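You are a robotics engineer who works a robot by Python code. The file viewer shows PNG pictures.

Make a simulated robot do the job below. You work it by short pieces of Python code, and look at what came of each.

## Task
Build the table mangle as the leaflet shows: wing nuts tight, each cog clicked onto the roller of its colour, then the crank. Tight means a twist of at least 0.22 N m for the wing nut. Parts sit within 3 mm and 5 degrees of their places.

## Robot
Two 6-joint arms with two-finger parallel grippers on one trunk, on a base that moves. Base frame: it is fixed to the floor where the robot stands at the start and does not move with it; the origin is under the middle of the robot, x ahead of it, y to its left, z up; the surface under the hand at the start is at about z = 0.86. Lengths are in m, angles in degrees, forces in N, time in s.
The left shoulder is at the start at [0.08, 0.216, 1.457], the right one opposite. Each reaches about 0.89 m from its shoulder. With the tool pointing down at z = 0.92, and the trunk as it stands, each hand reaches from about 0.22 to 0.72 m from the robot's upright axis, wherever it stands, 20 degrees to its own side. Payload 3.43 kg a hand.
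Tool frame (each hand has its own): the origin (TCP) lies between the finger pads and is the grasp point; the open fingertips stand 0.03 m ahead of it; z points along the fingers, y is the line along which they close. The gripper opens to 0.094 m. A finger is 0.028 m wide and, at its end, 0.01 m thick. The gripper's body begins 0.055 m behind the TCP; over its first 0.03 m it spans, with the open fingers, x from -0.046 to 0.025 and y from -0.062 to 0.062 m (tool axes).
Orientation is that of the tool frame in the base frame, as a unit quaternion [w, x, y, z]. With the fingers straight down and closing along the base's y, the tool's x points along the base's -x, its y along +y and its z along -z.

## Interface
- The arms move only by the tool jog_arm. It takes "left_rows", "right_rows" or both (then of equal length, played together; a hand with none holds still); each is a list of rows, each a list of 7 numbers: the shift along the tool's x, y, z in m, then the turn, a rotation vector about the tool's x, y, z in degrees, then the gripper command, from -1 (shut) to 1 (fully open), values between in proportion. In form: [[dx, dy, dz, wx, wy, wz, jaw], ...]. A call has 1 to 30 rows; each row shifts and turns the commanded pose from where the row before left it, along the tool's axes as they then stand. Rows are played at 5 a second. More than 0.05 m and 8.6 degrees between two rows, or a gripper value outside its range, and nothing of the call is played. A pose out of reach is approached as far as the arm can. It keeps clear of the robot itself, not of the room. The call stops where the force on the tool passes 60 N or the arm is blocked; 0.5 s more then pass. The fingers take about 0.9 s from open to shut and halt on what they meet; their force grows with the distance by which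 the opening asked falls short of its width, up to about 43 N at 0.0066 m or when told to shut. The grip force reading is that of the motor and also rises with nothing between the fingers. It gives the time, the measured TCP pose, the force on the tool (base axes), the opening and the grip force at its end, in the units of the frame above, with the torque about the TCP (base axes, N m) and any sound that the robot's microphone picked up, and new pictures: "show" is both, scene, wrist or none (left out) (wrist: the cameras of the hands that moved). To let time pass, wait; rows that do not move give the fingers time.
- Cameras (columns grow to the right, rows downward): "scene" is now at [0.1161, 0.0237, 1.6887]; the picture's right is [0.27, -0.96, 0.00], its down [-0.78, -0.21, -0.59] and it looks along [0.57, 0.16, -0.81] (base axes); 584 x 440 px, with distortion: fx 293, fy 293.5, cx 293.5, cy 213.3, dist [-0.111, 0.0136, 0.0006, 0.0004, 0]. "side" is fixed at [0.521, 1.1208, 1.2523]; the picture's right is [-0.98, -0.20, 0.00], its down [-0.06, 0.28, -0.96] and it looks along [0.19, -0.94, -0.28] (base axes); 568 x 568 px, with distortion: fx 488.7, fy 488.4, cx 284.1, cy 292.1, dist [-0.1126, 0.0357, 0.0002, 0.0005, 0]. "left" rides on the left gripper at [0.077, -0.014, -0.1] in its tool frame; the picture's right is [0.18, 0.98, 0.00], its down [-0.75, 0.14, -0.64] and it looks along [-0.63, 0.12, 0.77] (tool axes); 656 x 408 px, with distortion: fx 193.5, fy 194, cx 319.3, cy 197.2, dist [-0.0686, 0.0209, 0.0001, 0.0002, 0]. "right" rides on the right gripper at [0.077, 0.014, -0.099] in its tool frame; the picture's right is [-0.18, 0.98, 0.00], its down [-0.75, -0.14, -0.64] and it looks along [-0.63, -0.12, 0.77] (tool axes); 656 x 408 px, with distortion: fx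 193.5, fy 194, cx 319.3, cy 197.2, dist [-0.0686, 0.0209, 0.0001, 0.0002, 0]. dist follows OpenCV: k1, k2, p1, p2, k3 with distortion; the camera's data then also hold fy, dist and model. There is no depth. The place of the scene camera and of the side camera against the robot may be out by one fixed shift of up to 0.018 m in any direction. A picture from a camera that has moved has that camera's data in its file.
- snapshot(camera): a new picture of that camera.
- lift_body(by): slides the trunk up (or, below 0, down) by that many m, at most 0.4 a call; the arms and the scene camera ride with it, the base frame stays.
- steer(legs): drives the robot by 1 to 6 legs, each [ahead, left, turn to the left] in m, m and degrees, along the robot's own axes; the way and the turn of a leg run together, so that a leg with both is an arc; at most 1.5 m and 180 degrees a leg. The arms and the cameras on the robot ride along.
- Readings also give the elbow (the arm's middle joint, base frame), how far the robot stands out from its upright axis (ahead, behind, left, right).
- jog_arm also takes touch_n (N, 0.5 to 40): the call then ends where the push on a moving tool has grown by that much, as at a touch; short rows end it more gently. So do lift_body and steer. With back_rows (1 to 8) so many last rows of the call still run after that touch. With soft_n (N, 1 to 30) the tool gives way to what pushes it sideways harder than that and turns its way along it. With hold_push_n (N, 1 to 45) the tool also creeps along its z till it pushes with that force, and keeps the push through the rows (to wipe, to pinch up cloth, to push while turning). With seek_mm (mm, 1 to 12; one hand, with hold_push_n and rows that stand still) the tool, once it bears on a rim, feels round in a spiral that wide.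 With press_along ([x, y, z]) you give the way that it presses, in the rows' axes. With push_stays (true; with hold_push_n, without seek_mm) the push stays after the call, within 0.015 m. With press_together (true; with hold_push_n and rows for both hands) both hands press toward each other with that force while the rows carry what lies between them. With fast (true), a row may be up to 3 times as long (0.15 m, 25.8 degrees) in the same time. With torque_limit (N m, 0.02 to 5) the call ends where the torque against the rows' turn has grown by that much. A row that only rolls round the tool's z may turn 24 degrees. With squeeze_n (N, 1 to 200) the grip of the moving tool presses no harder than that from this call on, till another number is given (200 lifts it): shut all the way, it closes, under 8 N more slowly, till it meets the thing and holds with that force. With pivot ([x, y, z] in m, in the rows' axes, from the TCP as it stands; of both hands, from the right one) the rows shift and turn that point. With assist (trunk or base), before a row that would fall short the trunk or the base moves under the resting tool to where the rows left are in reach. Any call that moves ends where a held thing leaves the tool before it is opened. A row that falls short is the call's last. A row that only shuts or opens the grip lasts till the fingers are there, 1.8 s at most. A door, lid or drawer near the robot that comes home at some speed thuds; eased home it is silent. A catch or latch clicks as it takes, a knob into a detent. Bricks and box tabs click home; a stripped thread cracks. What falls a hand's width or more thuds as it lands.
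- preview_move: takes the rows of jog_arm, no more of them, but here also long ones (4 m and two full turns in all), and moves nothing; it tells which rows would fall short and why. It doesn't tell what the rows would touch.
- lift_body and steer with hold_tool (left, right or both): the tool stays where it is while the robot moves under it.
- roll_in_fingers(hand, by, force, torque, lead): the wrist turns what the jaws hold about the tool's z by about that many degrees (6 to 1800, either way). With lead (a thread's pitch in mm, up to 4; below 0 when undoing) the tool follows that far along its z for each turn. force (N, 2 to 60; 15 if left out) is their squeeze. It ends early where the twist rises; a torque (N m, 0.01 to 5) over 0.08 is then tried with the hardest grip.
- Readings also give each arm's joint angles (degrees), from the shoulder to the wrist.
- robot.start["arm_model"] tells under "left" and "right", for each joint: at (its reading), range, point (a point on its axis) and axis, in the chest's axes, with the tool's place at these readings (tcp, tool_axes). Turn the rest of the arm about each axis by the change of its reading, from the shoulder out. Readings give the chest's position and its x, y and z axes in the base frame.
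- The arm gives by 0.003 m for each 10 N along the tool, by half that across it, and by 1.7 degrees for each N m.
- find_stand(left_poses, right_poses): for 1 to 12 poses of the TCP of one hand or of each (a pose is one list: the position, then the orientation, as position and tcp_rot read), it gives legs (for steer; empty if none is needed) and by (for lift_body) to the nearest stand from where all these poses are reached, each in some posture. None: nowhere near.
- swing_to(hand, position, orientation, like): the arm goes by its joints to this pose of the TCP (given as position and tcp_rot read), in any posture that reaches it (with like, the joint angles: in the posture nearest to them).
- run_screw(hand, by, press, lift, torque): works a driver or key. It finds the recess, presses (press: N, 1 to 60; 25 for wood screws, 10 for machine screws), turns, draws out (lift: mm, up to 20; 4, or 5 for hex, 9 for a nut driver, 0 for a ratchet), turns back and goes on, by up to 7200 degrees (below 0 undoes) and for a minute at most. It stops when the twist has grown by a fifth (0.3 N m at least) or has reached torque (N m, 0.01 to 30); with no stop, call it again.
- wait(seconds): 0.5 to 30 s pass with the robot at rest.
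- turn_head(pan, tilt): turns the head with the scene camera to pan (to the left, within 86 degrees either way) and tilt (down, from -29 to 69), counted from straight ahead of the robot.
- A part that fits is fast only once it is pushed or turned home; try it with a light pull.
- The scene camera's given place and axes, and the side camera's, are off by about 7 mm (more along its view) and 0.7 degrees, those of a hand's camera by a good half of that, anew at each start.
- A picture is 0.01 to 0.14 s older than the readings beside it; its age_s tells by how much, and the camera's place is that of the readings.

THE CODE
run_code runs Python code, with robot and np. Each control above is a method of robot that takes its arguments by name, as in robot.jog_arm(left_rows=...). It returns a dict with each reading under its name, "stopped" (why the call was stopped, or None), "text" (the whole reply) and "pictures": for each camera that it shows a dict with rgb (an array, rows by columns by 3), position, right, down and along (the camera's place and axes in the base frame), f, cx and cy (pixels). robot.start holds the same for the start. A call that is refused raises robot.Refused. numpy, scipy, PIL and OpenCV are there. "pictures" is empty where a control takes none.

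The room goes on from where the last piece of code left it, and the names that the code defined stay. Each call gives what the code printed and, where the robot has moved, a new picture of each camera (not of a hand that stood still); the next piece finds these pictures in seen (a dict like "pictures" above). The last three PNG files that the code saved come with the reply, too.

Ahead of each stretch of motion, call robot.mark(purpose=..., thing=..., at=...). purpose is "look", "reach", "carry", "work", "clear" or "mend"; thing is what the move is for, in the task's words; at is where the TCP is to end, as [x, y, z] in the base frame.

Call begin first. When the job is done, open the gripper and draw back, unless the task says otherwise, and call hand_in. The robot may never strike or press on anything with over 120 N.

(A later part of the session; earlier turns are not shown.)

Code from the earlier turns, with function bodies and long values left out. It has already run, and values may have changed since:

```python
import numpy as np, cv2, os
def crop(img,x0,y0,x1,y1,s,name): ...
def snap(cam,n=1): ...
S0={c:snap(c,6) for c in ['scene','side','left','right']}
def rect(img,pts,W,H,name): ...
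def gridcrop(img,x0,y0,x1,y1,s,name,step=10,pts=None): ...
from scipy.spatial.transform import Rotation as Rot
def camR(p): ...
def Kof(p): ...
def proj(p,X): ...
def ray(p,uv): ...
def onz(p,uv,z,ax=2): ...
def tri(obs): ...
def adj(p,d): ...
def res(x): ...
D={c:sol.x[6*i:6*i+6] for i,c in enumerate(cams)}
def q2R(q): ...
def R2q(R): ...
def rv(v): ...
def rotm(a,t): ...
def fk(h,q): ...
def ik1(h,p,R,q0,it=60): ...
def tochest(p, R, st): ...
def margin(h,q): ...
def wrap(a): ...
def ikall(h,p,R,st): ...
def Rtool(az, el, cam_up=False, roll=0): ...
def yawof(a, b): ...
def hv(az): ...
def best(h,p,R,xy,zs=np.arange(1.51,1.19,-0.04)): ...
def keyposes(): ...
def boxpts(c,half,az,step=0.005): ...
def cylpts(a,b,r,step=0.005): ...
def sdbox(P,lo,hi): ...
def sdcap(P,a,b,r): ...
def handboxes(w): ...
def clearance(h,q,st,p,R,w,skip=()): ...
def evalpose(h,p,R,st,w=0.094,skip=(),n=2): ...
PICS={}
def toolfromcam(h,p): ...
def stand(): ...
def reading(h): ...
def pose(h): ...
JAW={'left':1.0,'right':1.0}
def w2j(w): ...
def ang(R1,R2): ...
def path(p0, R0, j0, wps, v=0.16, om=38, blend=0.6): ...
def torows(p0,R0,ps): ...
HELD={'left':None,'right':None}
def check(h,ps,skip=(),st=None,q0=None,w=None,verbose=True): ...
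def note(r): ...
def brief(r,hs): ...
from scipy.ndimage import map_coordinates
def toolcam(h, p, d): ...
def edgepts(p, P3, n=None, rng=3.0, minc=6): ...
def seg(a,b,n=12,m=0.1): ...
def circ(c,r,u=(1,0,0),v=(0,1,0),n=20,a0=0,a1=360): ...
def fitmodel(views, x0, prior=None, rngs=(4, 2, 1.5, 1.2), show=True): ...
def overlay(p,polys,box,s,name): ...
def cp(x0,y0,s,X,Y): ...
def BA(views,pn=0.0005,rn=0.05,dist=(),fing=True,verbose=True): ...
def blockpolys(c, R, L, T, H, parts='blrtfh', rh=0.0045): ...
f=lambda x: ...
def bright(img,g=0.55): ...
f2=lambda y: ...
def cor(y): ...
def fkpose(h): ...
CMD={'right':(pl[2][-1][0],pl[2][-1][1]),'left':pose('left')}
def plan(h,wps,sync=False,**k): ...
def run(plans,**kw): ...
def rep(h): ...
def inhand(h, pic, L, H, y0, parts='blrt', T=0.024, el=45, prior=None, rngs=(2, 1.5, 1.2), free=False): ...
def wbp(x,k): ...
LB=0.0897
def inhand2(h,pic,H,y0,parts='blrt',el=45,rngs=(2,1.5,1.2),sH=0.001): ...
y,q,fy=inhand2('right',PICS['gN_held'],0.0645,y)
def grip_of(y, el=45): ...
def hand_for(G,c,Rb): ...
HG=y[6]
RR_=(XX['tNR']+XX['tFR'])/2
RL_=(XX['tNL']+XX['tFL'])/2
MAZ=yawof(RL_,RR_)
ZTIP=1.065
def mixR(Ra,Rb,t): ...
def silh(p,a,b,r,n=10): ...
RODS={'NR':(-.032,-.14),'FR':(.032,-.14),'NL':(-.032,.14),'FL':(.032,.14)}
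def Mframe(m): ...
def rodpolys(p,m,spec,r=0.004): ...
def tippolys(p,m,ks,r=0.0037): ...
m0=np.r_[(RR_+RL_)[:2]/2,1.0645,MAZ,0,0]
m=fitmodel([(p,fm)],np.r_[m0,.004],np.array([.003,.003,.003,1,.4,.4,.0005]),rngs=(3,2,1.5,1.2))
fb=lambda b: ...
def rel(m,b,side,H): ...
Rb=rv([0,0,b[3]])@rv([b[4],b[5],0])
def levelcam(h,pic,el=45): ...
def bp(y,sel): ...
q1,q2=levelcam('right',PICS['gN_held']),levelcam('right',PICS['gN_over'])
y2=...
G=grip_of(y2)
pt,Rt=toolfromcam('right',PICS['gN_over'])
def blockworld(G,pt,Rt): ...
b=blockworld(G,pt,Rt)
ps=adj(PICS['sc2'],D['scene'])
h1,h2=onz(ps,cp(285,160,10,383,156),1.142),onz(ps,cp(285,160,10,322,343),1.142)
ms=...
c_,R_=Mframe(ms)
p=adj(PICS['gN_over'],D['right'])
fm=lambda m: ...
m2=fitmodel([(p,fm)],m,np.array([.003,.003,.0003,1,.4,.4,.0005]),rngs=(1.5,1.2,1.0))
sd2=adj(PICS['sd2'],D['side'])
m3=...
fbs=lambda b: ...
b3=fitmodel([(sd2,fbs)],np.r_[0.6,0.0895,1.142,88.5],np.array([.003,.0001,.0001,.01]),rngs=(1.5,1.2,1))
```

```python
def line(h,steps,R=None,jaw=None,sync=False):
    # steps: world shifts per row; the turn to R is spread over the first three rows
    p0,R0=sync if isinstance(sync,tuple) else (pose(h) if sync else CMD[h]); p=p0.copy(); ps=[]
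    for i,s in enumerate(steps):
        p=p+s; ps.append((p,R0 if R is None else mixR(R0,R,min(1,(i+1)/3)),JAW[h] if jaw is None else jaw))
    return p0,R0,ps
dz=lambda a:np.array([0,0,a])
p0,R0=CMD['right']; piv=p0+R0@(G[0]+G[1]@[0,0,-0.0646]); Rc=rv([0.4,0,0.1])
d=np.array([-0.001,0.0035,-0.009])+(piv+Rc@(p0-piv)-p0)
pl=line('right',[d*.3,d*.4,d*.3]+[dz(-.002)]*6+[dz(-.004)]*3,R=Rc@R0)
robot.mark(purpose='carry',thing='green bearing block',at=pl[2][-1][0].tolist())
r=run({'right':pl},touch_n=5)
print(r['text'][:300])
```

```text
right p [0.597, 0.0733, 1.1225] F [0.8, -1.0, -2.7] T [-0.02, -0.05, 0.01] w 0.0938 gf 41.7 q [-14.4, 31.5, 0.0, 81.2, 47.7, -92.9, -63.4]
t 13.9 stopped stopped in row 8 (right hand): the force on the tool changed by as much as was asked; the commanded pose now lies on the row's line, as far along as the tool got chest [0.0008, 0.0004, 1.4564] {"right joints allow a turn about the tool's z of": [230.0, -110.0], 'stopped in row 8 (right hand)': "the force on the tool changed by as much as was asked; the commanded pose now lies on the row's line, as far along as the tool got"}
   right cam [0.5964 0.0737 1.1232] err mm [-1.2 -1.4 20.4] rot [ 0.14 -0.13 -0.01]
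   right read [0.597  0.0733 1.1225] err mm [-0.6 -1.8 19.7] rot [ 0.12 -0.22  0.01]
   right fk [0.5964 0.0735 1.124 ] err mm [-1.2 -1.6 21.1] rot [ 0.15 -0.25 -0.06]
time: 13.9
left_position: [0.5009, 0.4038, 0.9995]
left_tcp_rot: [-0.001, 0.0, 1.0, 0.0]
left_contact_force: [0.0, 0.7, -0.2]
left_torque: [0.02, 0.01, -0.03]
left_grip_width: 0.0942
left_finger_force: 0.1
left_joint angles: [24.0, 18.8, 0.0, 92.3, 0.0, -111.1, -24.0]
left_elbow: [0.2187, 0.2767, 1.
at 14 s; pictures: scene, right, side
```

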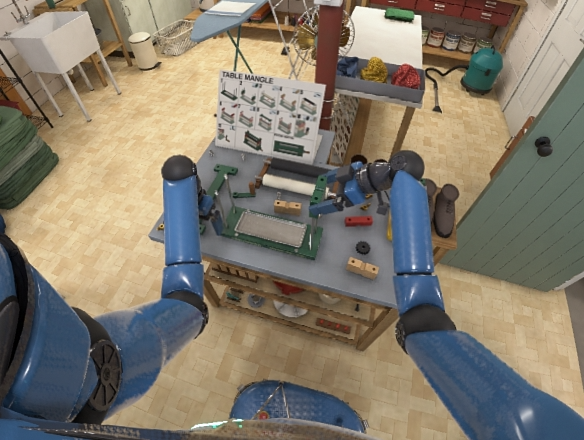

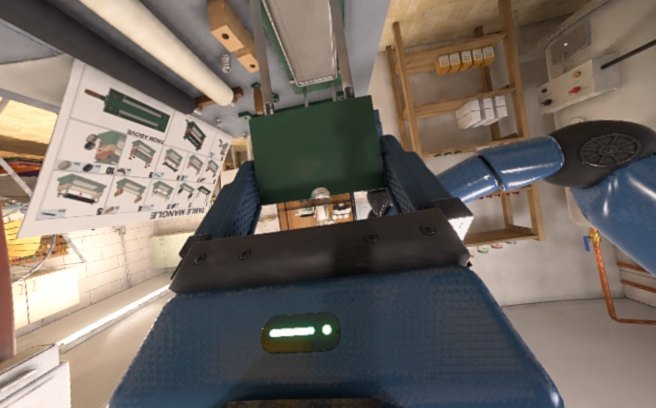

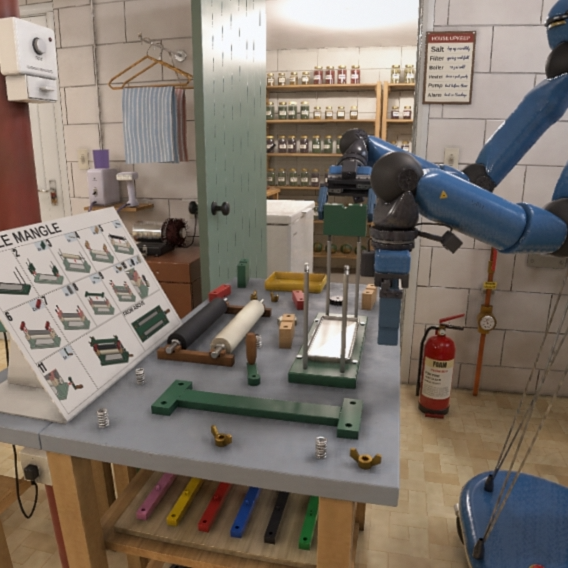

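```python
def measure_block(h,G,H,side,m,name,bsel=('b+','b-','l','r','l2','r2','t-','t+'),spec=None,fit_in=True):
    pic=PICS[name]=snap(h,4); p=adj(pic,D[h]); pt,Rt=toolfromcam(h,pic)
    s=('NR','FR') if side<0 else ('NL','FL')
    spec=spec or {s[0]:(-.11,-.019),s[1]:(-.11,-.019)}
    fm=lambda m: rodpolys(p,m,spec)
    m2=fitmodel([(p,fm)],m[:6],np.array([.003,.003,.0003,.1,.25,.2]),rngs=(3,1.5,1.2,1.0))
    b=blockworld(G,pt,Rt); print('stored grip:',end=' '); d,e=rel(m2,b,side,H)
    b2=np.r_[b,H]
    if fit_in:
        b2=fitmodel([(p,lambda y:bp(y,bsel))],np.r_[b,H],np.array([.001,.001,.001,.3,.3,2,.0001]),rngs=(1.5,1.2,1.0)); print('refit:',end=' '); rel(m2,b2,side,H)
    overlay(p,fm(m2)+bp(b2,bsel),(230,0,400,215),6,'a.png')
    return m2,b,b2
m4,b,b2=measure_block('right',G,0.0646,-1,m2,'gN_t1',bsel=('b+','l','r','l2','r2','t-','t+'),spec={'NR':(-.12,-.019),'FR':(-.12,-.019),'NL':(-.18,-.15),'FL':(-.175,-.15)})
```

```text
fit [ 0.6015  0.2361  1.0648 -1.5053  0.5859  0.4809] n 100 med res px 0.28 sd [0.0002 0.0004 0.0003 0.0524 0.2499 0.1198]
stored grip: block bottom - rod tips (mangle frame) mm [-0.6  -0.83  1.04] rot [-0.34 -0.61  0.07]
fit [ 0.5971  0.0951  1.129  88.5382 -0.1073 -0.5163  0.0647] n 75 med res px 0.13 sd [0.0001 0.0003 0.0001 0.2661 0.0824 0.3329 0.0001]
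refit: block bottom - rod tips (mangle frame) mm [-0.65 -0.46  1.02] rot [-0.07 -0.59  0.05]
at 14 s; pictures: a.png
```

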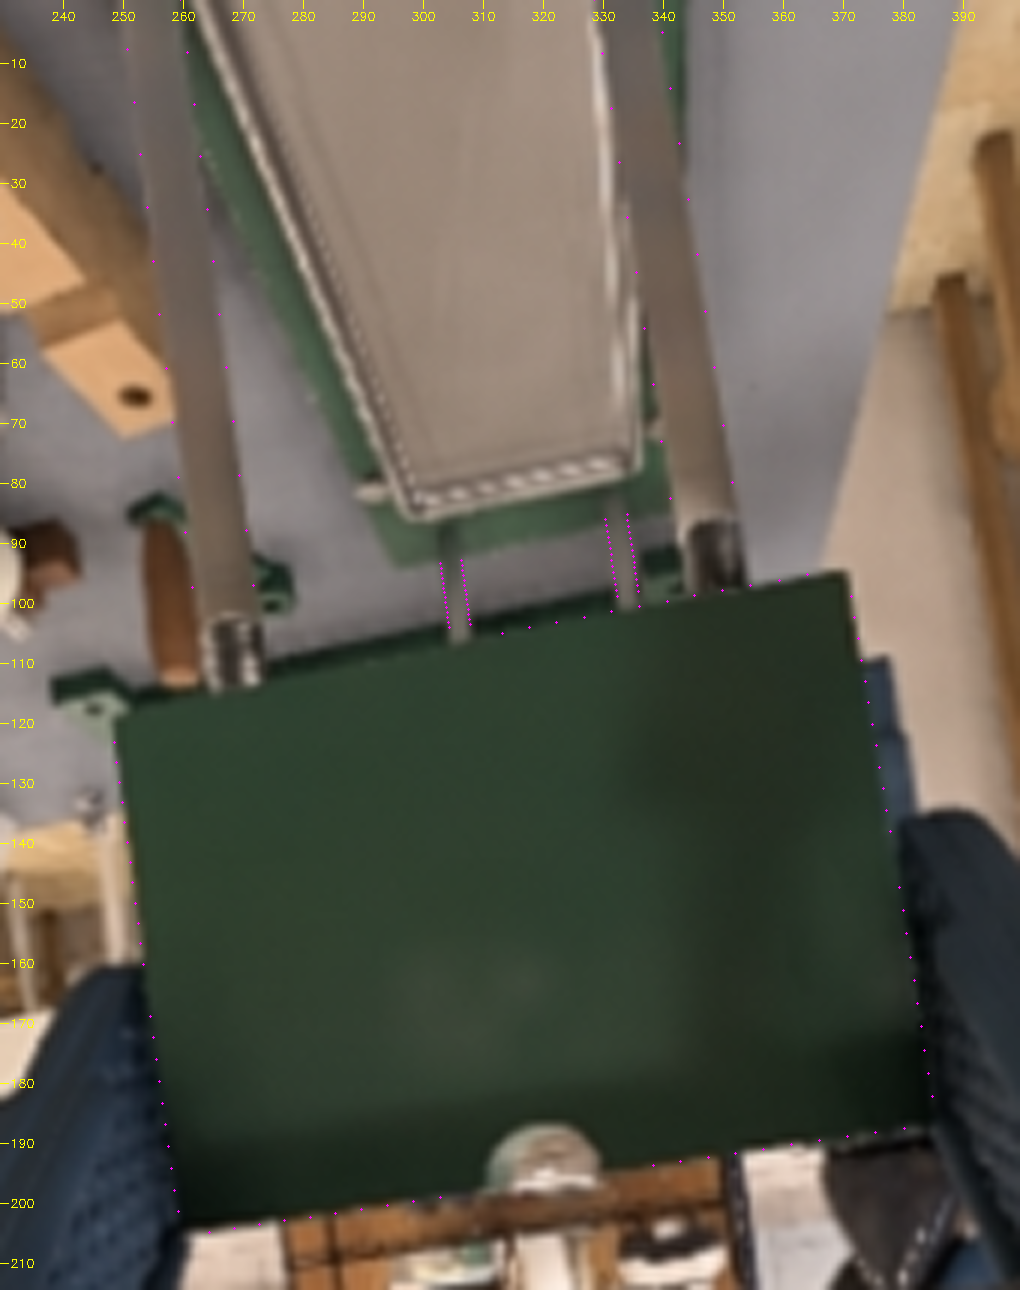

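```python
import re
def fixcmd(h,pl,r,off=0):
    k=int(re.search(r'row (\d+)',r['stopped']).group(1))-1+off; ps=pl[2]; k=min(k,len(ps)-1)
    a=pl[0] if k==0 else ps[k-1][0]; b_=ps[k][0]; d=b_-a; L=np.linalg.norm(d)
    p=pose(h)[0]; CMD[h]=((a+d*((p-a)@d)/L**2) if L>1e-6 else a,ps[k][1]); JAW[h]=ps[k][2]
def run(plans,**kw):
    rows={h:torows(*pl) for h,pl in plans.items()}; n=max(len(x) for x in rows.values())
    for h in rows: rows[h]+= [[0,0,0,0,0,0,rows[h][-1][6]]]*(n-len(rows[h]))
    for i in range(0,n,30):
        r=note(robot.jog_arm(**{h+'_rows':rows[h][i:i+30] for h in rows},**kw))
        for h in rows: JAW[h]=rows[h][min(i+30,n)-1][6]
        if r['stopped']: break
    brief(r,rows.keys())
    for h,pl in plans.items():
        e=pl[2][-1]; CMD[h]=(e[0],e[1])
        if r['stopped']:
            try: fixcmd(h,pl,r,i)
            except Exception as ex: CMD[h]=pose(h); print('resync',ex)
        rep(h)
    return r
def rep(h):
    e=CMD[h]; p,R=pose(h); print('  ',h,'cam',p,'err mm',((p-e[0])*1000).round(1),'rot',np.degrees(Rot.from_matrix(R@e[1].T).as_rotvec()).round(2))
def brief(r,hs):
    for h in hs:
        print(h,'p',r[h+'_position'],'F',r[h+'_contact_force'],'T',r[h+'_torque'],'w',r[h+'_grip_width'],'gf',r[h+'_finger_force'],'q',r[h+'_joint angles'])
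    ex={k:v for k,v in r.items() if k not in robot.start and k!='pictures' and 'allow a turn' not in k and not k.startswith('stopped')}
    print('t',r['time'],'stopped',r['stopped'],'chest',r['chest position'],ex)
fixcmd('right',pl,r); rep('right')
pl=line('right',[np.array([.0004,.0005,0]),np.array([.0003,.0004,0]),dz(-.001)]+[dz(-.0015)]*3+[dz(-.004)]*4)
robot.mark(purpose='carry',thing='green bearing block',at=pl[2][-1][0].tolist())
r=run({'right':pl},touch_n=6)
```

```text
right cam [0.5964 0.0737 1.1232] err mm [-1.2 -1.4  0. ] rot [ 0.14 -0.13 -0.01]
right p [0.5969, 0.0745, 1.1229] F [0.4, -0.5, -3.0] T [0.01, -0.06, 0.05] w 0.0938 gf 42.0 q [-14.4, 31.7, 0.0, 80.7, 47.7, -92.9, -63.5]
t 15.7 stopped stopped in row 6 (right hand): the force on the tool changed by as much as was asked; the commanded pose now lies on the row's line, as far along as the tool got chest [0.0009, 0.0007, 1.4563] {}
   right cam [0.5987 0.076  1.1232] err mm [0.4 0.  0. ] rot [ 0.14  0.11 -0.05]
at 16 s; pictures: scene, side
```

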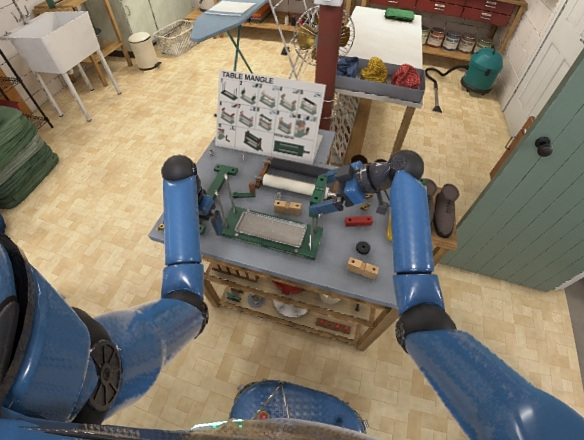

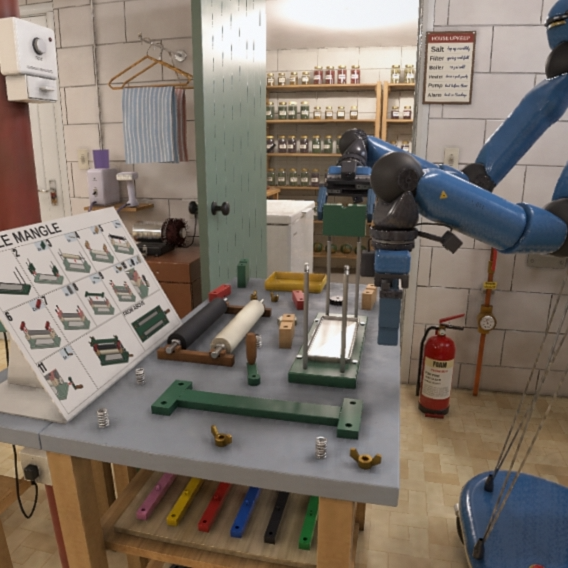

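```python
m5,b,b2=measure_block('right',G,0.0646,-1,m4,'gN_t2',bsel=('b+','l','r','l2','r2','t-','t+'),spec={'NR':(-.12,-.019),'FR':(-.12,-.019),'NL':(-.18,-.15),'FL':(-.175,-.15)})
print(fkpose('right')[0])
```

```text
fit [ 0.6032  0.238   1.0648 -1.7464  0.4787  1.0314] n 106 med res px 0.45 sd [0.0003 0.0004 0.0003 0.0707 0.255  0.1555]
stored grip: block bottom - rod tips (mangle frame) mm [ 0.33 -0.4   0.81] rot [-0.24 -0.92  0.27]
fit [ 0.5994  0.0972  1.1291 88.5324  0.1397 -0.977   0.0647] n 74 med res px 0.19 sd [0.0001 0.0003 0.0001 0.265  0.0856 0.357  0.0001]
refit: block bottom - rod tips (mangle frame) mm [0.28 0.32 0.88] rot [ 0.5  -0.89  0.29]
[0.5972 0.0741 1.1228]
at 16 s; pictures: a.png
```

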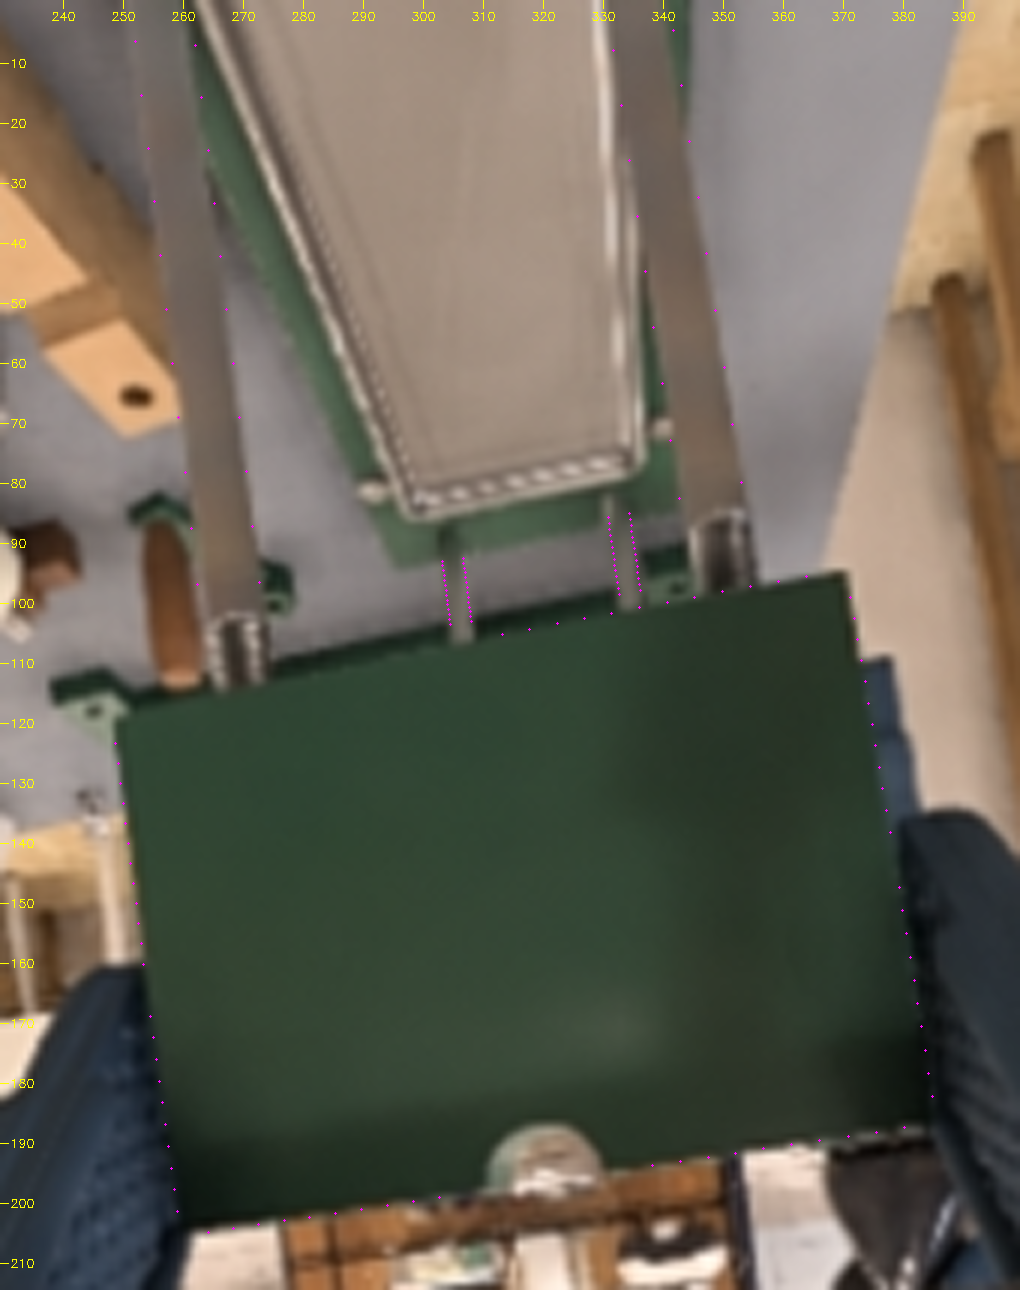

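```python
for name in ['gN_over','gN_t1','gN_t2']:
    pic=PICS[name]; p=adj(pic,D['right']); pt,Rt=toolfromcam('right',pic)
    fm=lambda m: rodpolys(p,m,{'NR':(-.06,-.019),'FR':(-.06,-.019)})
    mm=fitmodel([(p,fm)],np.r_[0.6015,0.2365,1.0648,-1.45,0,0],np.array([.003,.003,.0003,.05,.05,.05]),rngs=(3,1.5,1.2,1.0))
    rel(mm,blockworld(G,pt,Rt),-1,.0646)
    for P in rodpolys(p,mm,{'NR':(-.14,-.019),'FR':(-.14,-.019)}):
        uv=proj(p,P); e={i:round(float((b_-uv[i])@n),1) for i,b_,n in edgepts(p,P,rng=2)}; print('   ',[e.get(i) for i in range(len(P))])
gridcrop(PICS['gN_t2']['rgb'],240,0,380,130,10,'a.png')
gridcrop(snap('scene',4)['rgb'],295,170,340,255,12,'b.png')
```

```text
fit [ 0.601   0.2364  1.0648 -1.451   0.0011 -0.0024] n 56 med res px 0.14 sd [0.0001 0.0002 0.0003 0.05   0.0499 0.0484]
block bottom - rod tips (mangle frame) mm [ 1.33 -4.19 12.97] rot [-0.29  0.08 -0.11]
    [-1.7, -0.0, 1.7, 2.6, None, None, -1.6, 0.1, -1.5, 0.1, 0.1, -0.0, -0.2, -0.2]
    [None, None, None, None, -2.3, -0.6, -1.1, -0.0, 1.4, 2.4, 0.9, 2.0, -0.0, -0.3]
    [2.2, 2.0, None, -2.5, -1.4, -0.3, -0.4, -1.7, -0.3, None, -0.2, 0.1, 0.1, 0.2]
    [None, None, None, -2.5, -1.2, 0.3, -1.6, 0.6, -0.0, 0.1, 2.5, -0.1, -0.4, 2.6]
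fit [ 0.6011  0.2371  1.0648 -1.4508 -0.0016  0.0034] n 56 med res px 0.13 sd [0.0001 0.0002 0.0003 0.05   0.05   0.0486]
block bottom - rod tips (mangle frame) mm [-0.28 -1.78 -0.4 ] rot [ 0.25 -0.13  0.01]
    [0.0, 1.8, 2.7, None, None, -1.5, -0.2, 0.0, -1.6, 0.0, 0.1, -0.1, -0.1, 0.1]
    [None, None, None, None, -2.6, -1.3, -0.7, 0.0, 1.1, -0.4, 0.5, 2.0, 1.0, -0.1]
    [1.7, None, -2.5, -1.4, -0.5, -0.4, -2.1, -0.5, 0.1, -0.0, 0.1, -0.0, -0.2, -0.7]
    [-1.2, -1.7, -2.5, -1.1, 0.1, 0.4, 0.5, 0.3, -0.2, 0.3, -0.4, -0.7, 1.3, 0.3]
fit [ 0.6019  0.2386  1.0648 -1.4495  0.0011  0.0059] n 56 med res px 0.14 sd [0.0001 0.0002 0.0003 0.05   0.0499 0.0489]
block bottom - rod tips (mangle frame) mm [ 0.97 -1.03 -0.37] rot [ 0.24  0.11 -0.03]
    [-0.5, 1.3, 2.6, None, None, -1.8, -0.2, -2.5, -0.1, 0.1, 0.0, 0.1, 0.1, -0.0]
    [None, None, None, -2.7, -2.0, -1.6, -0.3, 0.5, 2.3, -0.0, 1.6, 0.1, -0.4, 0.5]
    [2.4, None, -2.6, -1.3, -2.5, -0.2, -1.0, -0.2, -2.4, -0.1, 0.2, 0.0, 0.1, -0.1]
    [-0.8, -1.7, -2.6, -1.5, -0.0, 0.0, 0.6, 0.1, -0.1, 0.7, -0.3, -0.3, 2.4, 1.4]
at 16 s; pictures: a.png, b.png
```

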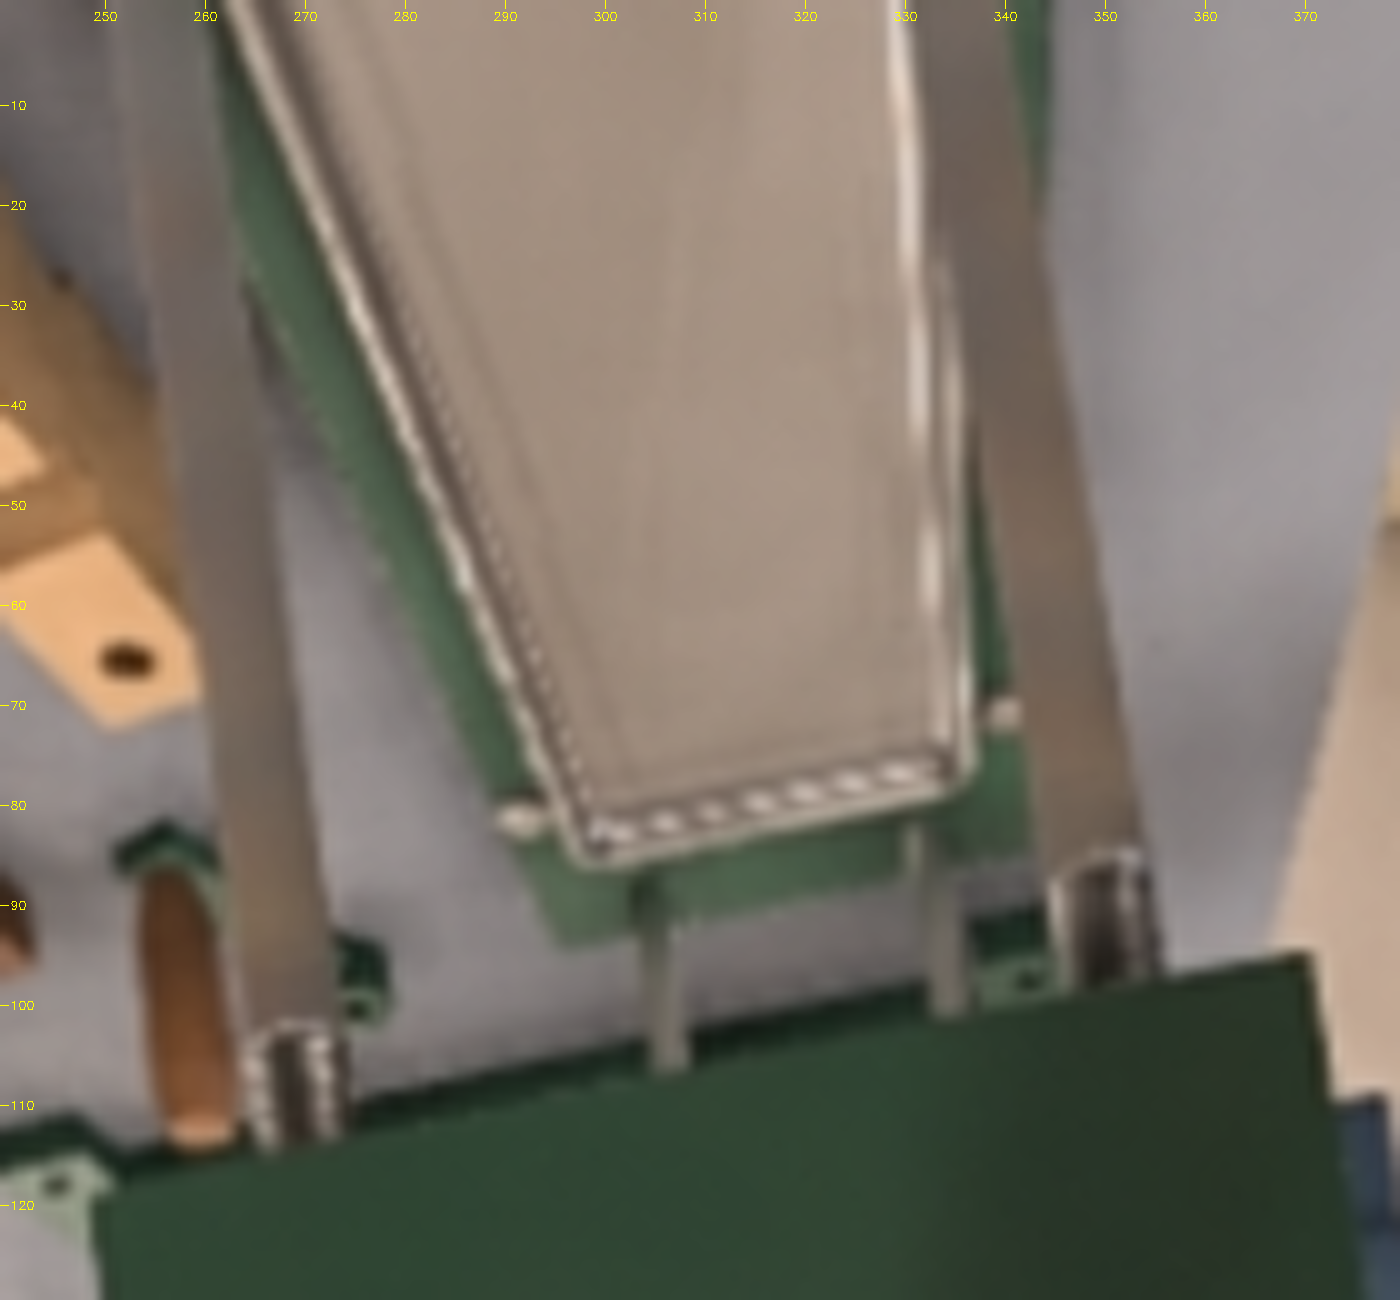

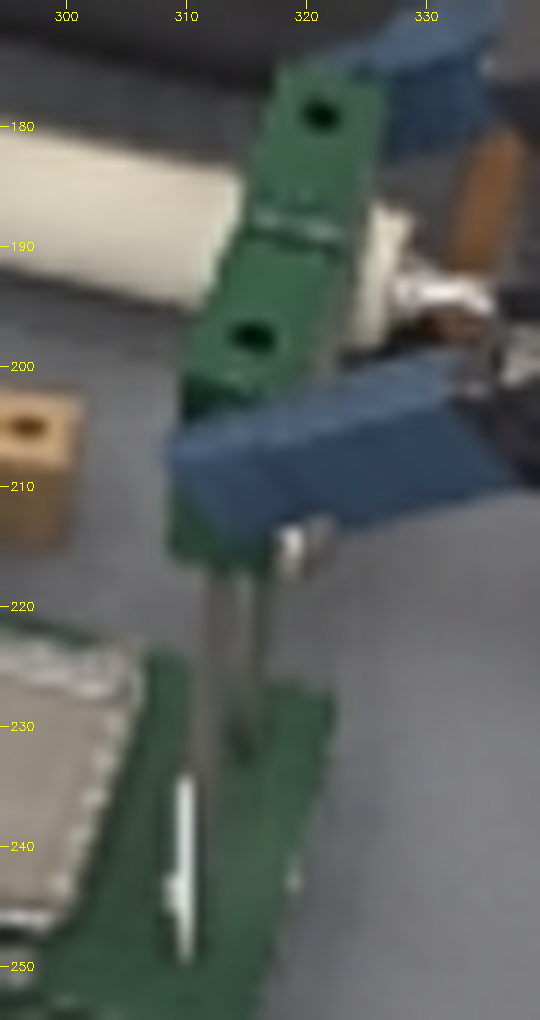

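```python
def edgepts(p,P3,n=None,rng=3.0,minc=5):
    img=p['rgb'].astype(float); uv=proj(p,P3); t=np.gradient(uv,axis=0); t/=np.linalg.norm(t,axis=1)[:,None]+1e-12; nn=np.c_[-t[:,1],t[:,0]]
    s=np.arange(-np.ceil(rng)-2,np.ceil(rng)+2.01,0.25); out=[]; H,W=img.shape[:2]
    for i in range(len(uv)):
        if not(2<uv[i,0]<W-3 and 2<uv[i,1]<H-3): continue
        pr=0
        for o in (-0.7,0,0.7):
            xy=uv[i]+o*t[i]+np.outer(s,nn[i]); pr=pr+np.array([map_coordinates(img[:,:,c],[xy[:,1],xy[:,0]],order=1,mode='nearest') for c in range(3)])/3
        g=np.linalg.norm(pr[:,4:]-pr[:,:-4],axis=0); ss=s[2:-2]
        ks=[k for k in range(4,len(g)-4) if g[k]>=g[k-1] and g[k]>=g[k+1] and abs(ss[k])<=rng and g[k]>=minc]
        if not ks: continue
        k=max(ks,key=lambda k:g[k]*np.exp(-.5*(ss[k]/rng*1.3)**2))
        gg=np.maximum(g[k-4:k+5]-0.5*g[k],0); e=(gg*ss[k-4:k+5]).sum()/gg.sum()
        out.append((i,uv[i]+e*nn[i],nn[i]))
    return out
def seek(h,along=(0,0,-1),mm=2,push=8,n=3):
    R=CMD[h][1]; r=note(robot.jog_arm(**{h+'_rows':[[0,0,0,0,0,0,JAW[h]]]*n},hold_push_n=push,seek_mm=mm,press_along=(R.T@np.array(along,float)).tolist()))
    brief(r,[h]); rep(h); return r
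pl=line('right',[np.array([-.0005,.0003,.0005]),np.array([-.0004,.0003,0]),dz(-.001)]+[dz(-.0015)]*3+[dz(-.004)]*4)
robot.mark(purpose='carry',thing='green bearing block',at=pl[2][-1][0].tolist())
r=run({'right':pl},touch_n=6)
if r['stopped']:
    m5,b,b2=measure_block('right',G,0.0646,-1,np.r_[0.6015,0.2365,1.0648,-1.45,0,0],'gN_t3',bsel=('b+','l','r','l2','r2','t-','t+'),spec={'NR':(-.06,-.022),'FR':(-.06,-.022)})
```

```text
right p [0.5956, 0.0742, 1.1088] F [1.4, -0.3, -4.0] T [-0.08, -0.09, -0.03] w 0.0938 gf 41.9 q [-14.6, 30.7, 0.0, 79.7, 47.5, -91.2, -64.9]
t 18.2 stopped stopped in row 10 (right hand): the force on the tool changed by as much as was asked; the commanded pose now lies on the row's line, as far along as the tool got chest [0.0013, 0.0006, 1.4563] {}
   right cam [0.5964 0.0765 1.1092] err mm [-1.  -0.1  0. ] rot [ 0.21 -0.22 -0.09]
fit [ 0.6016  0.2384  1.0648 -1.4464  0.0579  0.0468] n 56 med res px 0.15 sd [0.0003 0.0002 0.0003 0.0997 0.2476 0.139 ]
stored grip: block bottom - rod tips (mangle frame) mm [ -0.74  -0.27 -14.26] rot [ 0.26 -0.26 -0.08]
fit [ 0.5972  0.0982  1.115  88.5154 -0.1328 -0.7371  0.0646] n 74 med res px 0.12 sd [0.0001 0.0003 0.0001 0.2511 0.0817 0.325  0.0001]
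refit: block bottom - rod tips (mangle frame) mm [ -0.79   0.54 -14.28] rot [ 0.68 -0.18 -0.04]
at 18 s; pictures: scene, right, side, a.png
```

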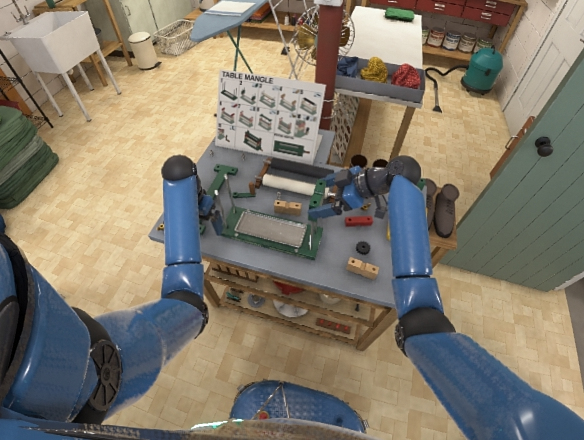

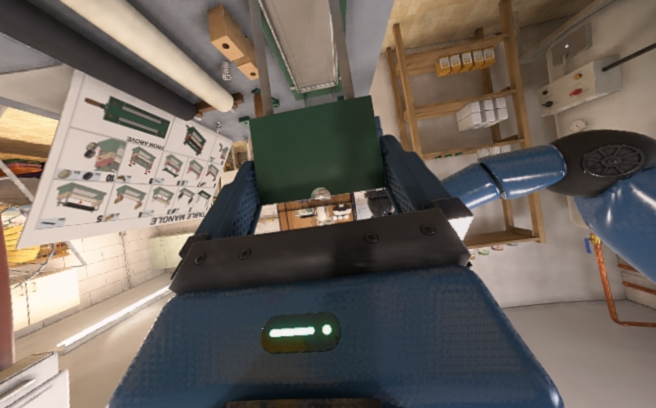

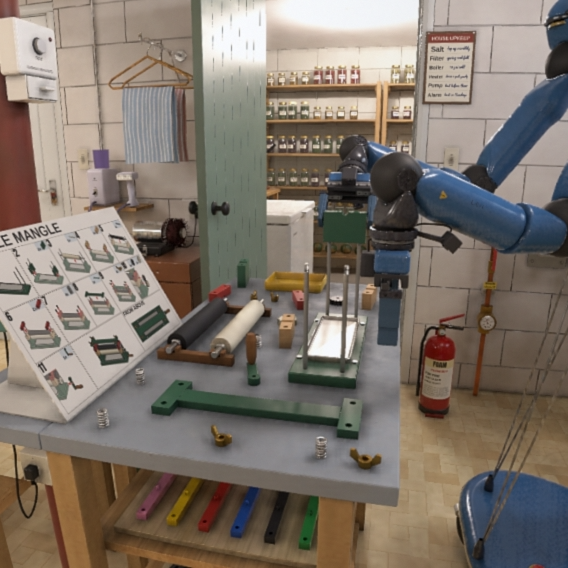

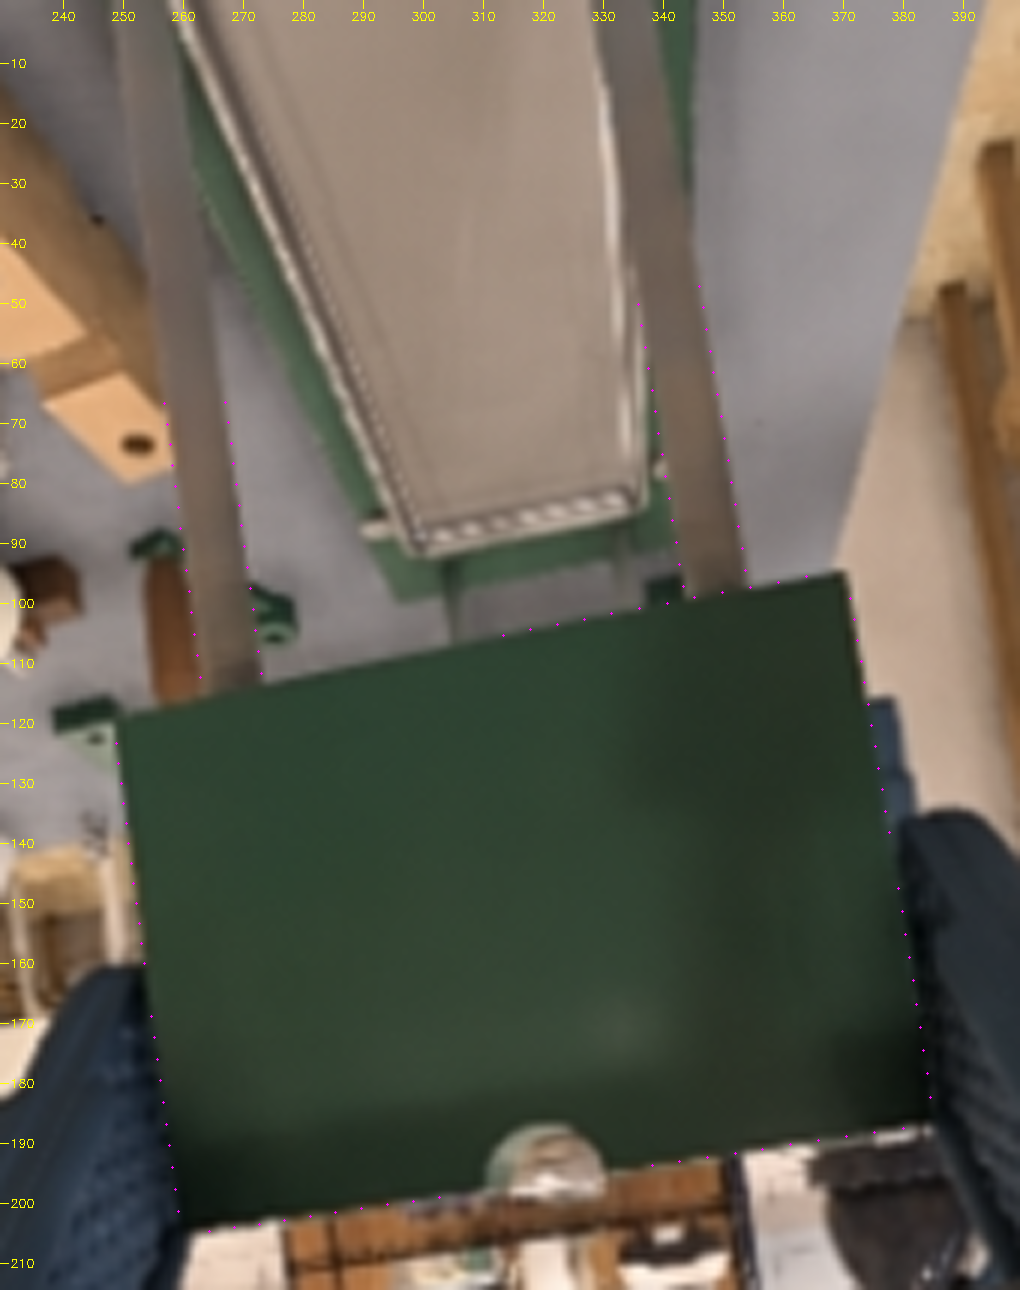

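```python
pl=line('right',[np.array([.0005,-.0001,.0003]),np.array([.0003,-.0001,-.001]),dz(-.002),dz(-.003)]+[dz(-.005)]*4)
robot.mark(purpose='carry',thing='green bearing block',at=pl[2][-1][0].tolist())
r=run({'right':pl},touch_n=7)
```

```text
right p [0.5982, 0.0745, 1.0836] F [0.1, -0.1, -3.8] T [-0.08, 0.01, 0.01] w 0.0938 gf 40.7 q [-14.6, 30.3, 0.0, 75.9, 47.4, -88.9, -67.6]
t 20.2 stopped None chest [0.0009, 0.0005, 1.4564] {}
   right cam [0.5976 0.0759 1.0842] err mm [-0.6 -0.5  0.7] rot [-0.14  0.43 -0.08]
at 20 s; pictures: scene, right, side
```

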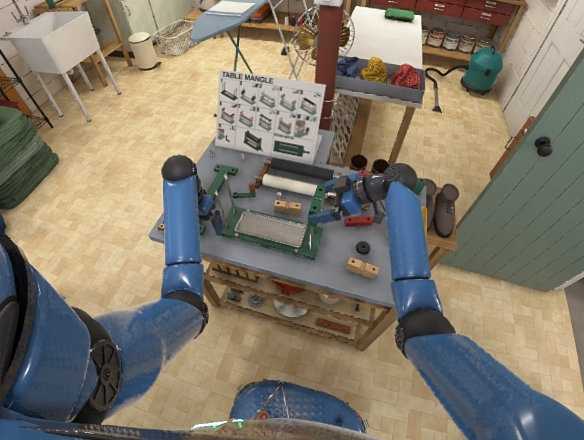

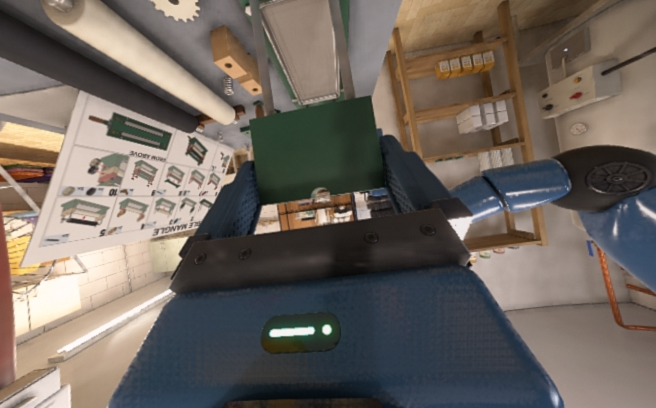

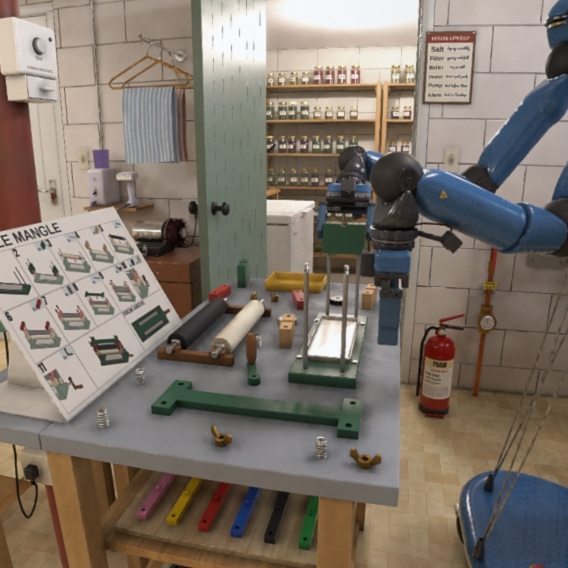

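```python
pl=line('right',[dz(-.015)]*9+[dz(-.003)]*8); check('right',pl[2],w=.094,skip=('base',))
robot.mark(purpose='carry',thing='green bearing block',at=[0.598,0.076,0.938])
r=run({'right':pl},touch_n=9)
```

```text
right rows 17 ikerr 0.0000 margin 28 maxdq 4 q [-15, 34, 0, 40, 53, -68, -93] [(1, 'held', 'rodFR', 9), (1, 'held', 'rodNR', 9), (21, 'cam', 'wB', 16), (34, 'f+', 'table', 16)]
right p [0.5968, 0.0746, 0.9377] F [-0.9, 0.8, 0.1] T [-0.02, 0.04, 0.06] w 0.0938 gf 42.0 q [-14.5, 32.7, 0.0, 45.2, 51.8, -70.0, -89.9]
t 27.6 stopped stopped in row 16 (right hand): the force on the tool changed by as much as was asked; the commanded pose now lies on the row's line, as far along as the tool got chest [-0.001, -0.0011, 1.4552] {}
   right cam [0.5962 0.0761 0.9388] err mm [-2.  -0.3  0. ] rot [ 0.17 -0.25  0.05]
at 28 s; pictures: scene, right, side
```

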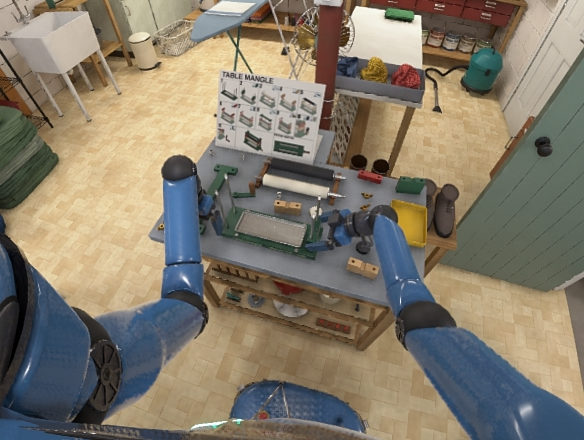

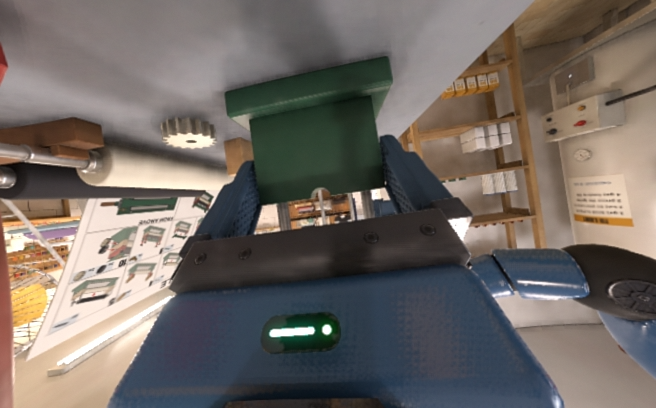

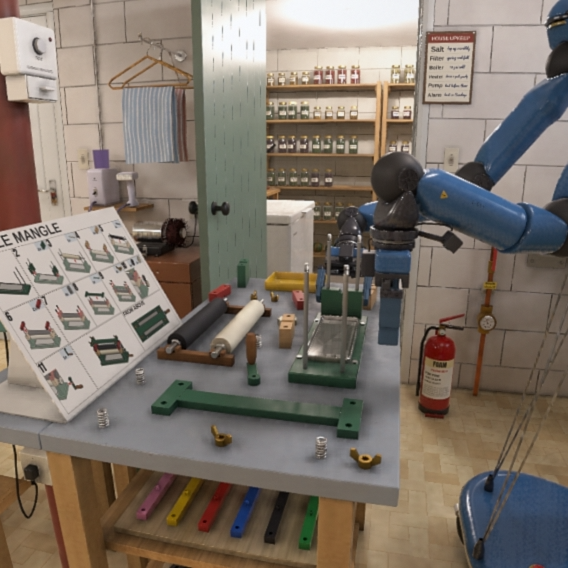

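```python
PICS['gN_seat']=snap('right',4); PICS['sd3']=snap('side',4)
u=-hv(88.55)
robot.mark(purpose='clear',thing='green bearing block',at=(CMD['right'][0]+0.045*u).tolist())
pl=line('right',[dz(0),dz(0)]+[u*.003]*4+[u*.005]*2+[u*.011]*2,jaw=1)
r=run({'right':pl},touch_n=22); HELD['right']=None
gridcrop(bright(PICS['gN_seat']['rgb'],.7),0,90,240,220,6,'a.png')
```

```text
right p [0.5963, 0.0732, 0.938] F [-2.0, 4.0, 2.8] T [-0.01, -0.11, -0.05] w 0.094 gf 0.6 q [-14.4, 32.3, 0.0, 46.2, 51.3, -70.5, -89.6]
t 29.6 stopped stopped in row 8 (right hand): the force on the tool changed by as much as was asked; the commanded pose now lies on the row's line, as far along as the tool got chest [0.0006, 0.0011, 1.4552] {}
   right cam [0.5969 0.0748 0.9392] err mm [-1.3  0.   0.4] rot [-0.1  -0.12  0.07]
at 30 s; pictures: scene, side, a.png
```

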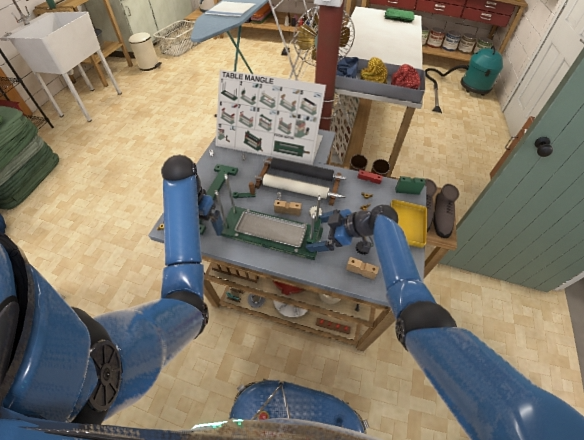

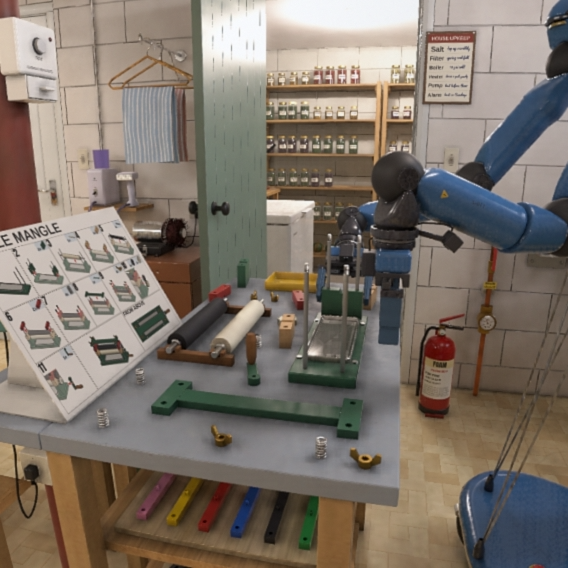

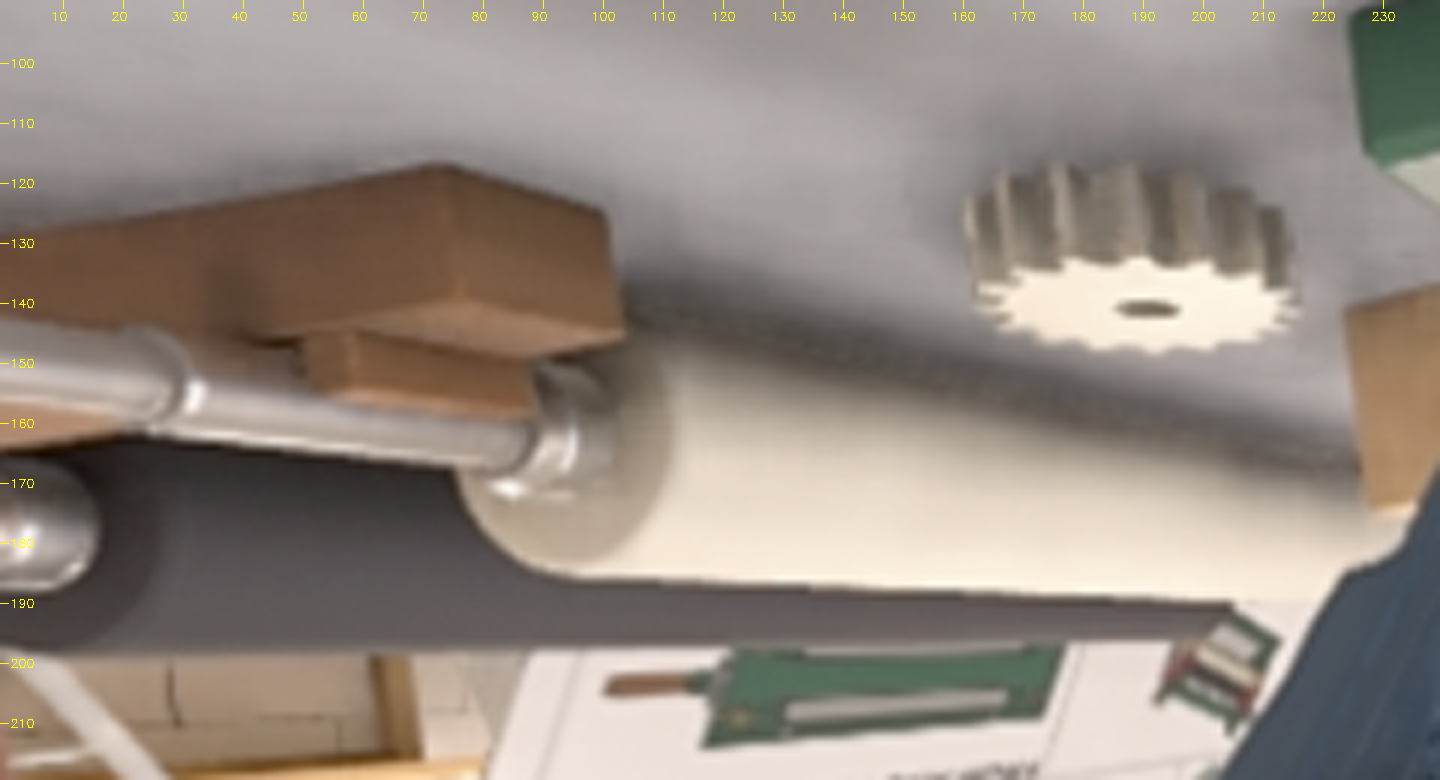

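```python
PICS['gN_pull']=snap('right',4); sdn=snap('side',4)
yy=[]
for nme in ('gN_seat','gN_pull'):
    q1=levelcam('right',PICS[nme]); yy.append(fitmodel([(q1,lambda y:bp(y,['l','r','l2','r2','t-','t+']))],y2,np.array([.003,.003,.003,.3,.5,.5,.0001]),rngs=(3,1.5,1.2,1.0)))
overlay(q1,bp(yy[1],['b-','b+','l','r','l2','r2','t-','t+']),(215,45,410,225),6,'a.png')
d=np.abs(sdn['rgb'].astype(int)-PICS['sd3']['rgb']).sum(2).clip(0,255).astype(np.uint8)
gridcrop(np.dstack([d]*3),260,200,400,400,5,'b.png')
```

```text
fit [ 0.0218 -0.0003  0.0038 -0.3798  0.4705  4.3202  0.0646] n 63 med res px 0.15 sd [0.0003 0.0001 0.0001 0.3    0.0931 0.3624 0.0001]
fit [ 0.023  -0.0004  0.0035 -0.3738  0.5441  4.1282  0.0646] n 64 med res px 0.13 sd [0.0003 0.0001 0.0001 0.2996 0.0935 0.4215 0.0001]
at 30 s; pictures: a.png, b.png
```

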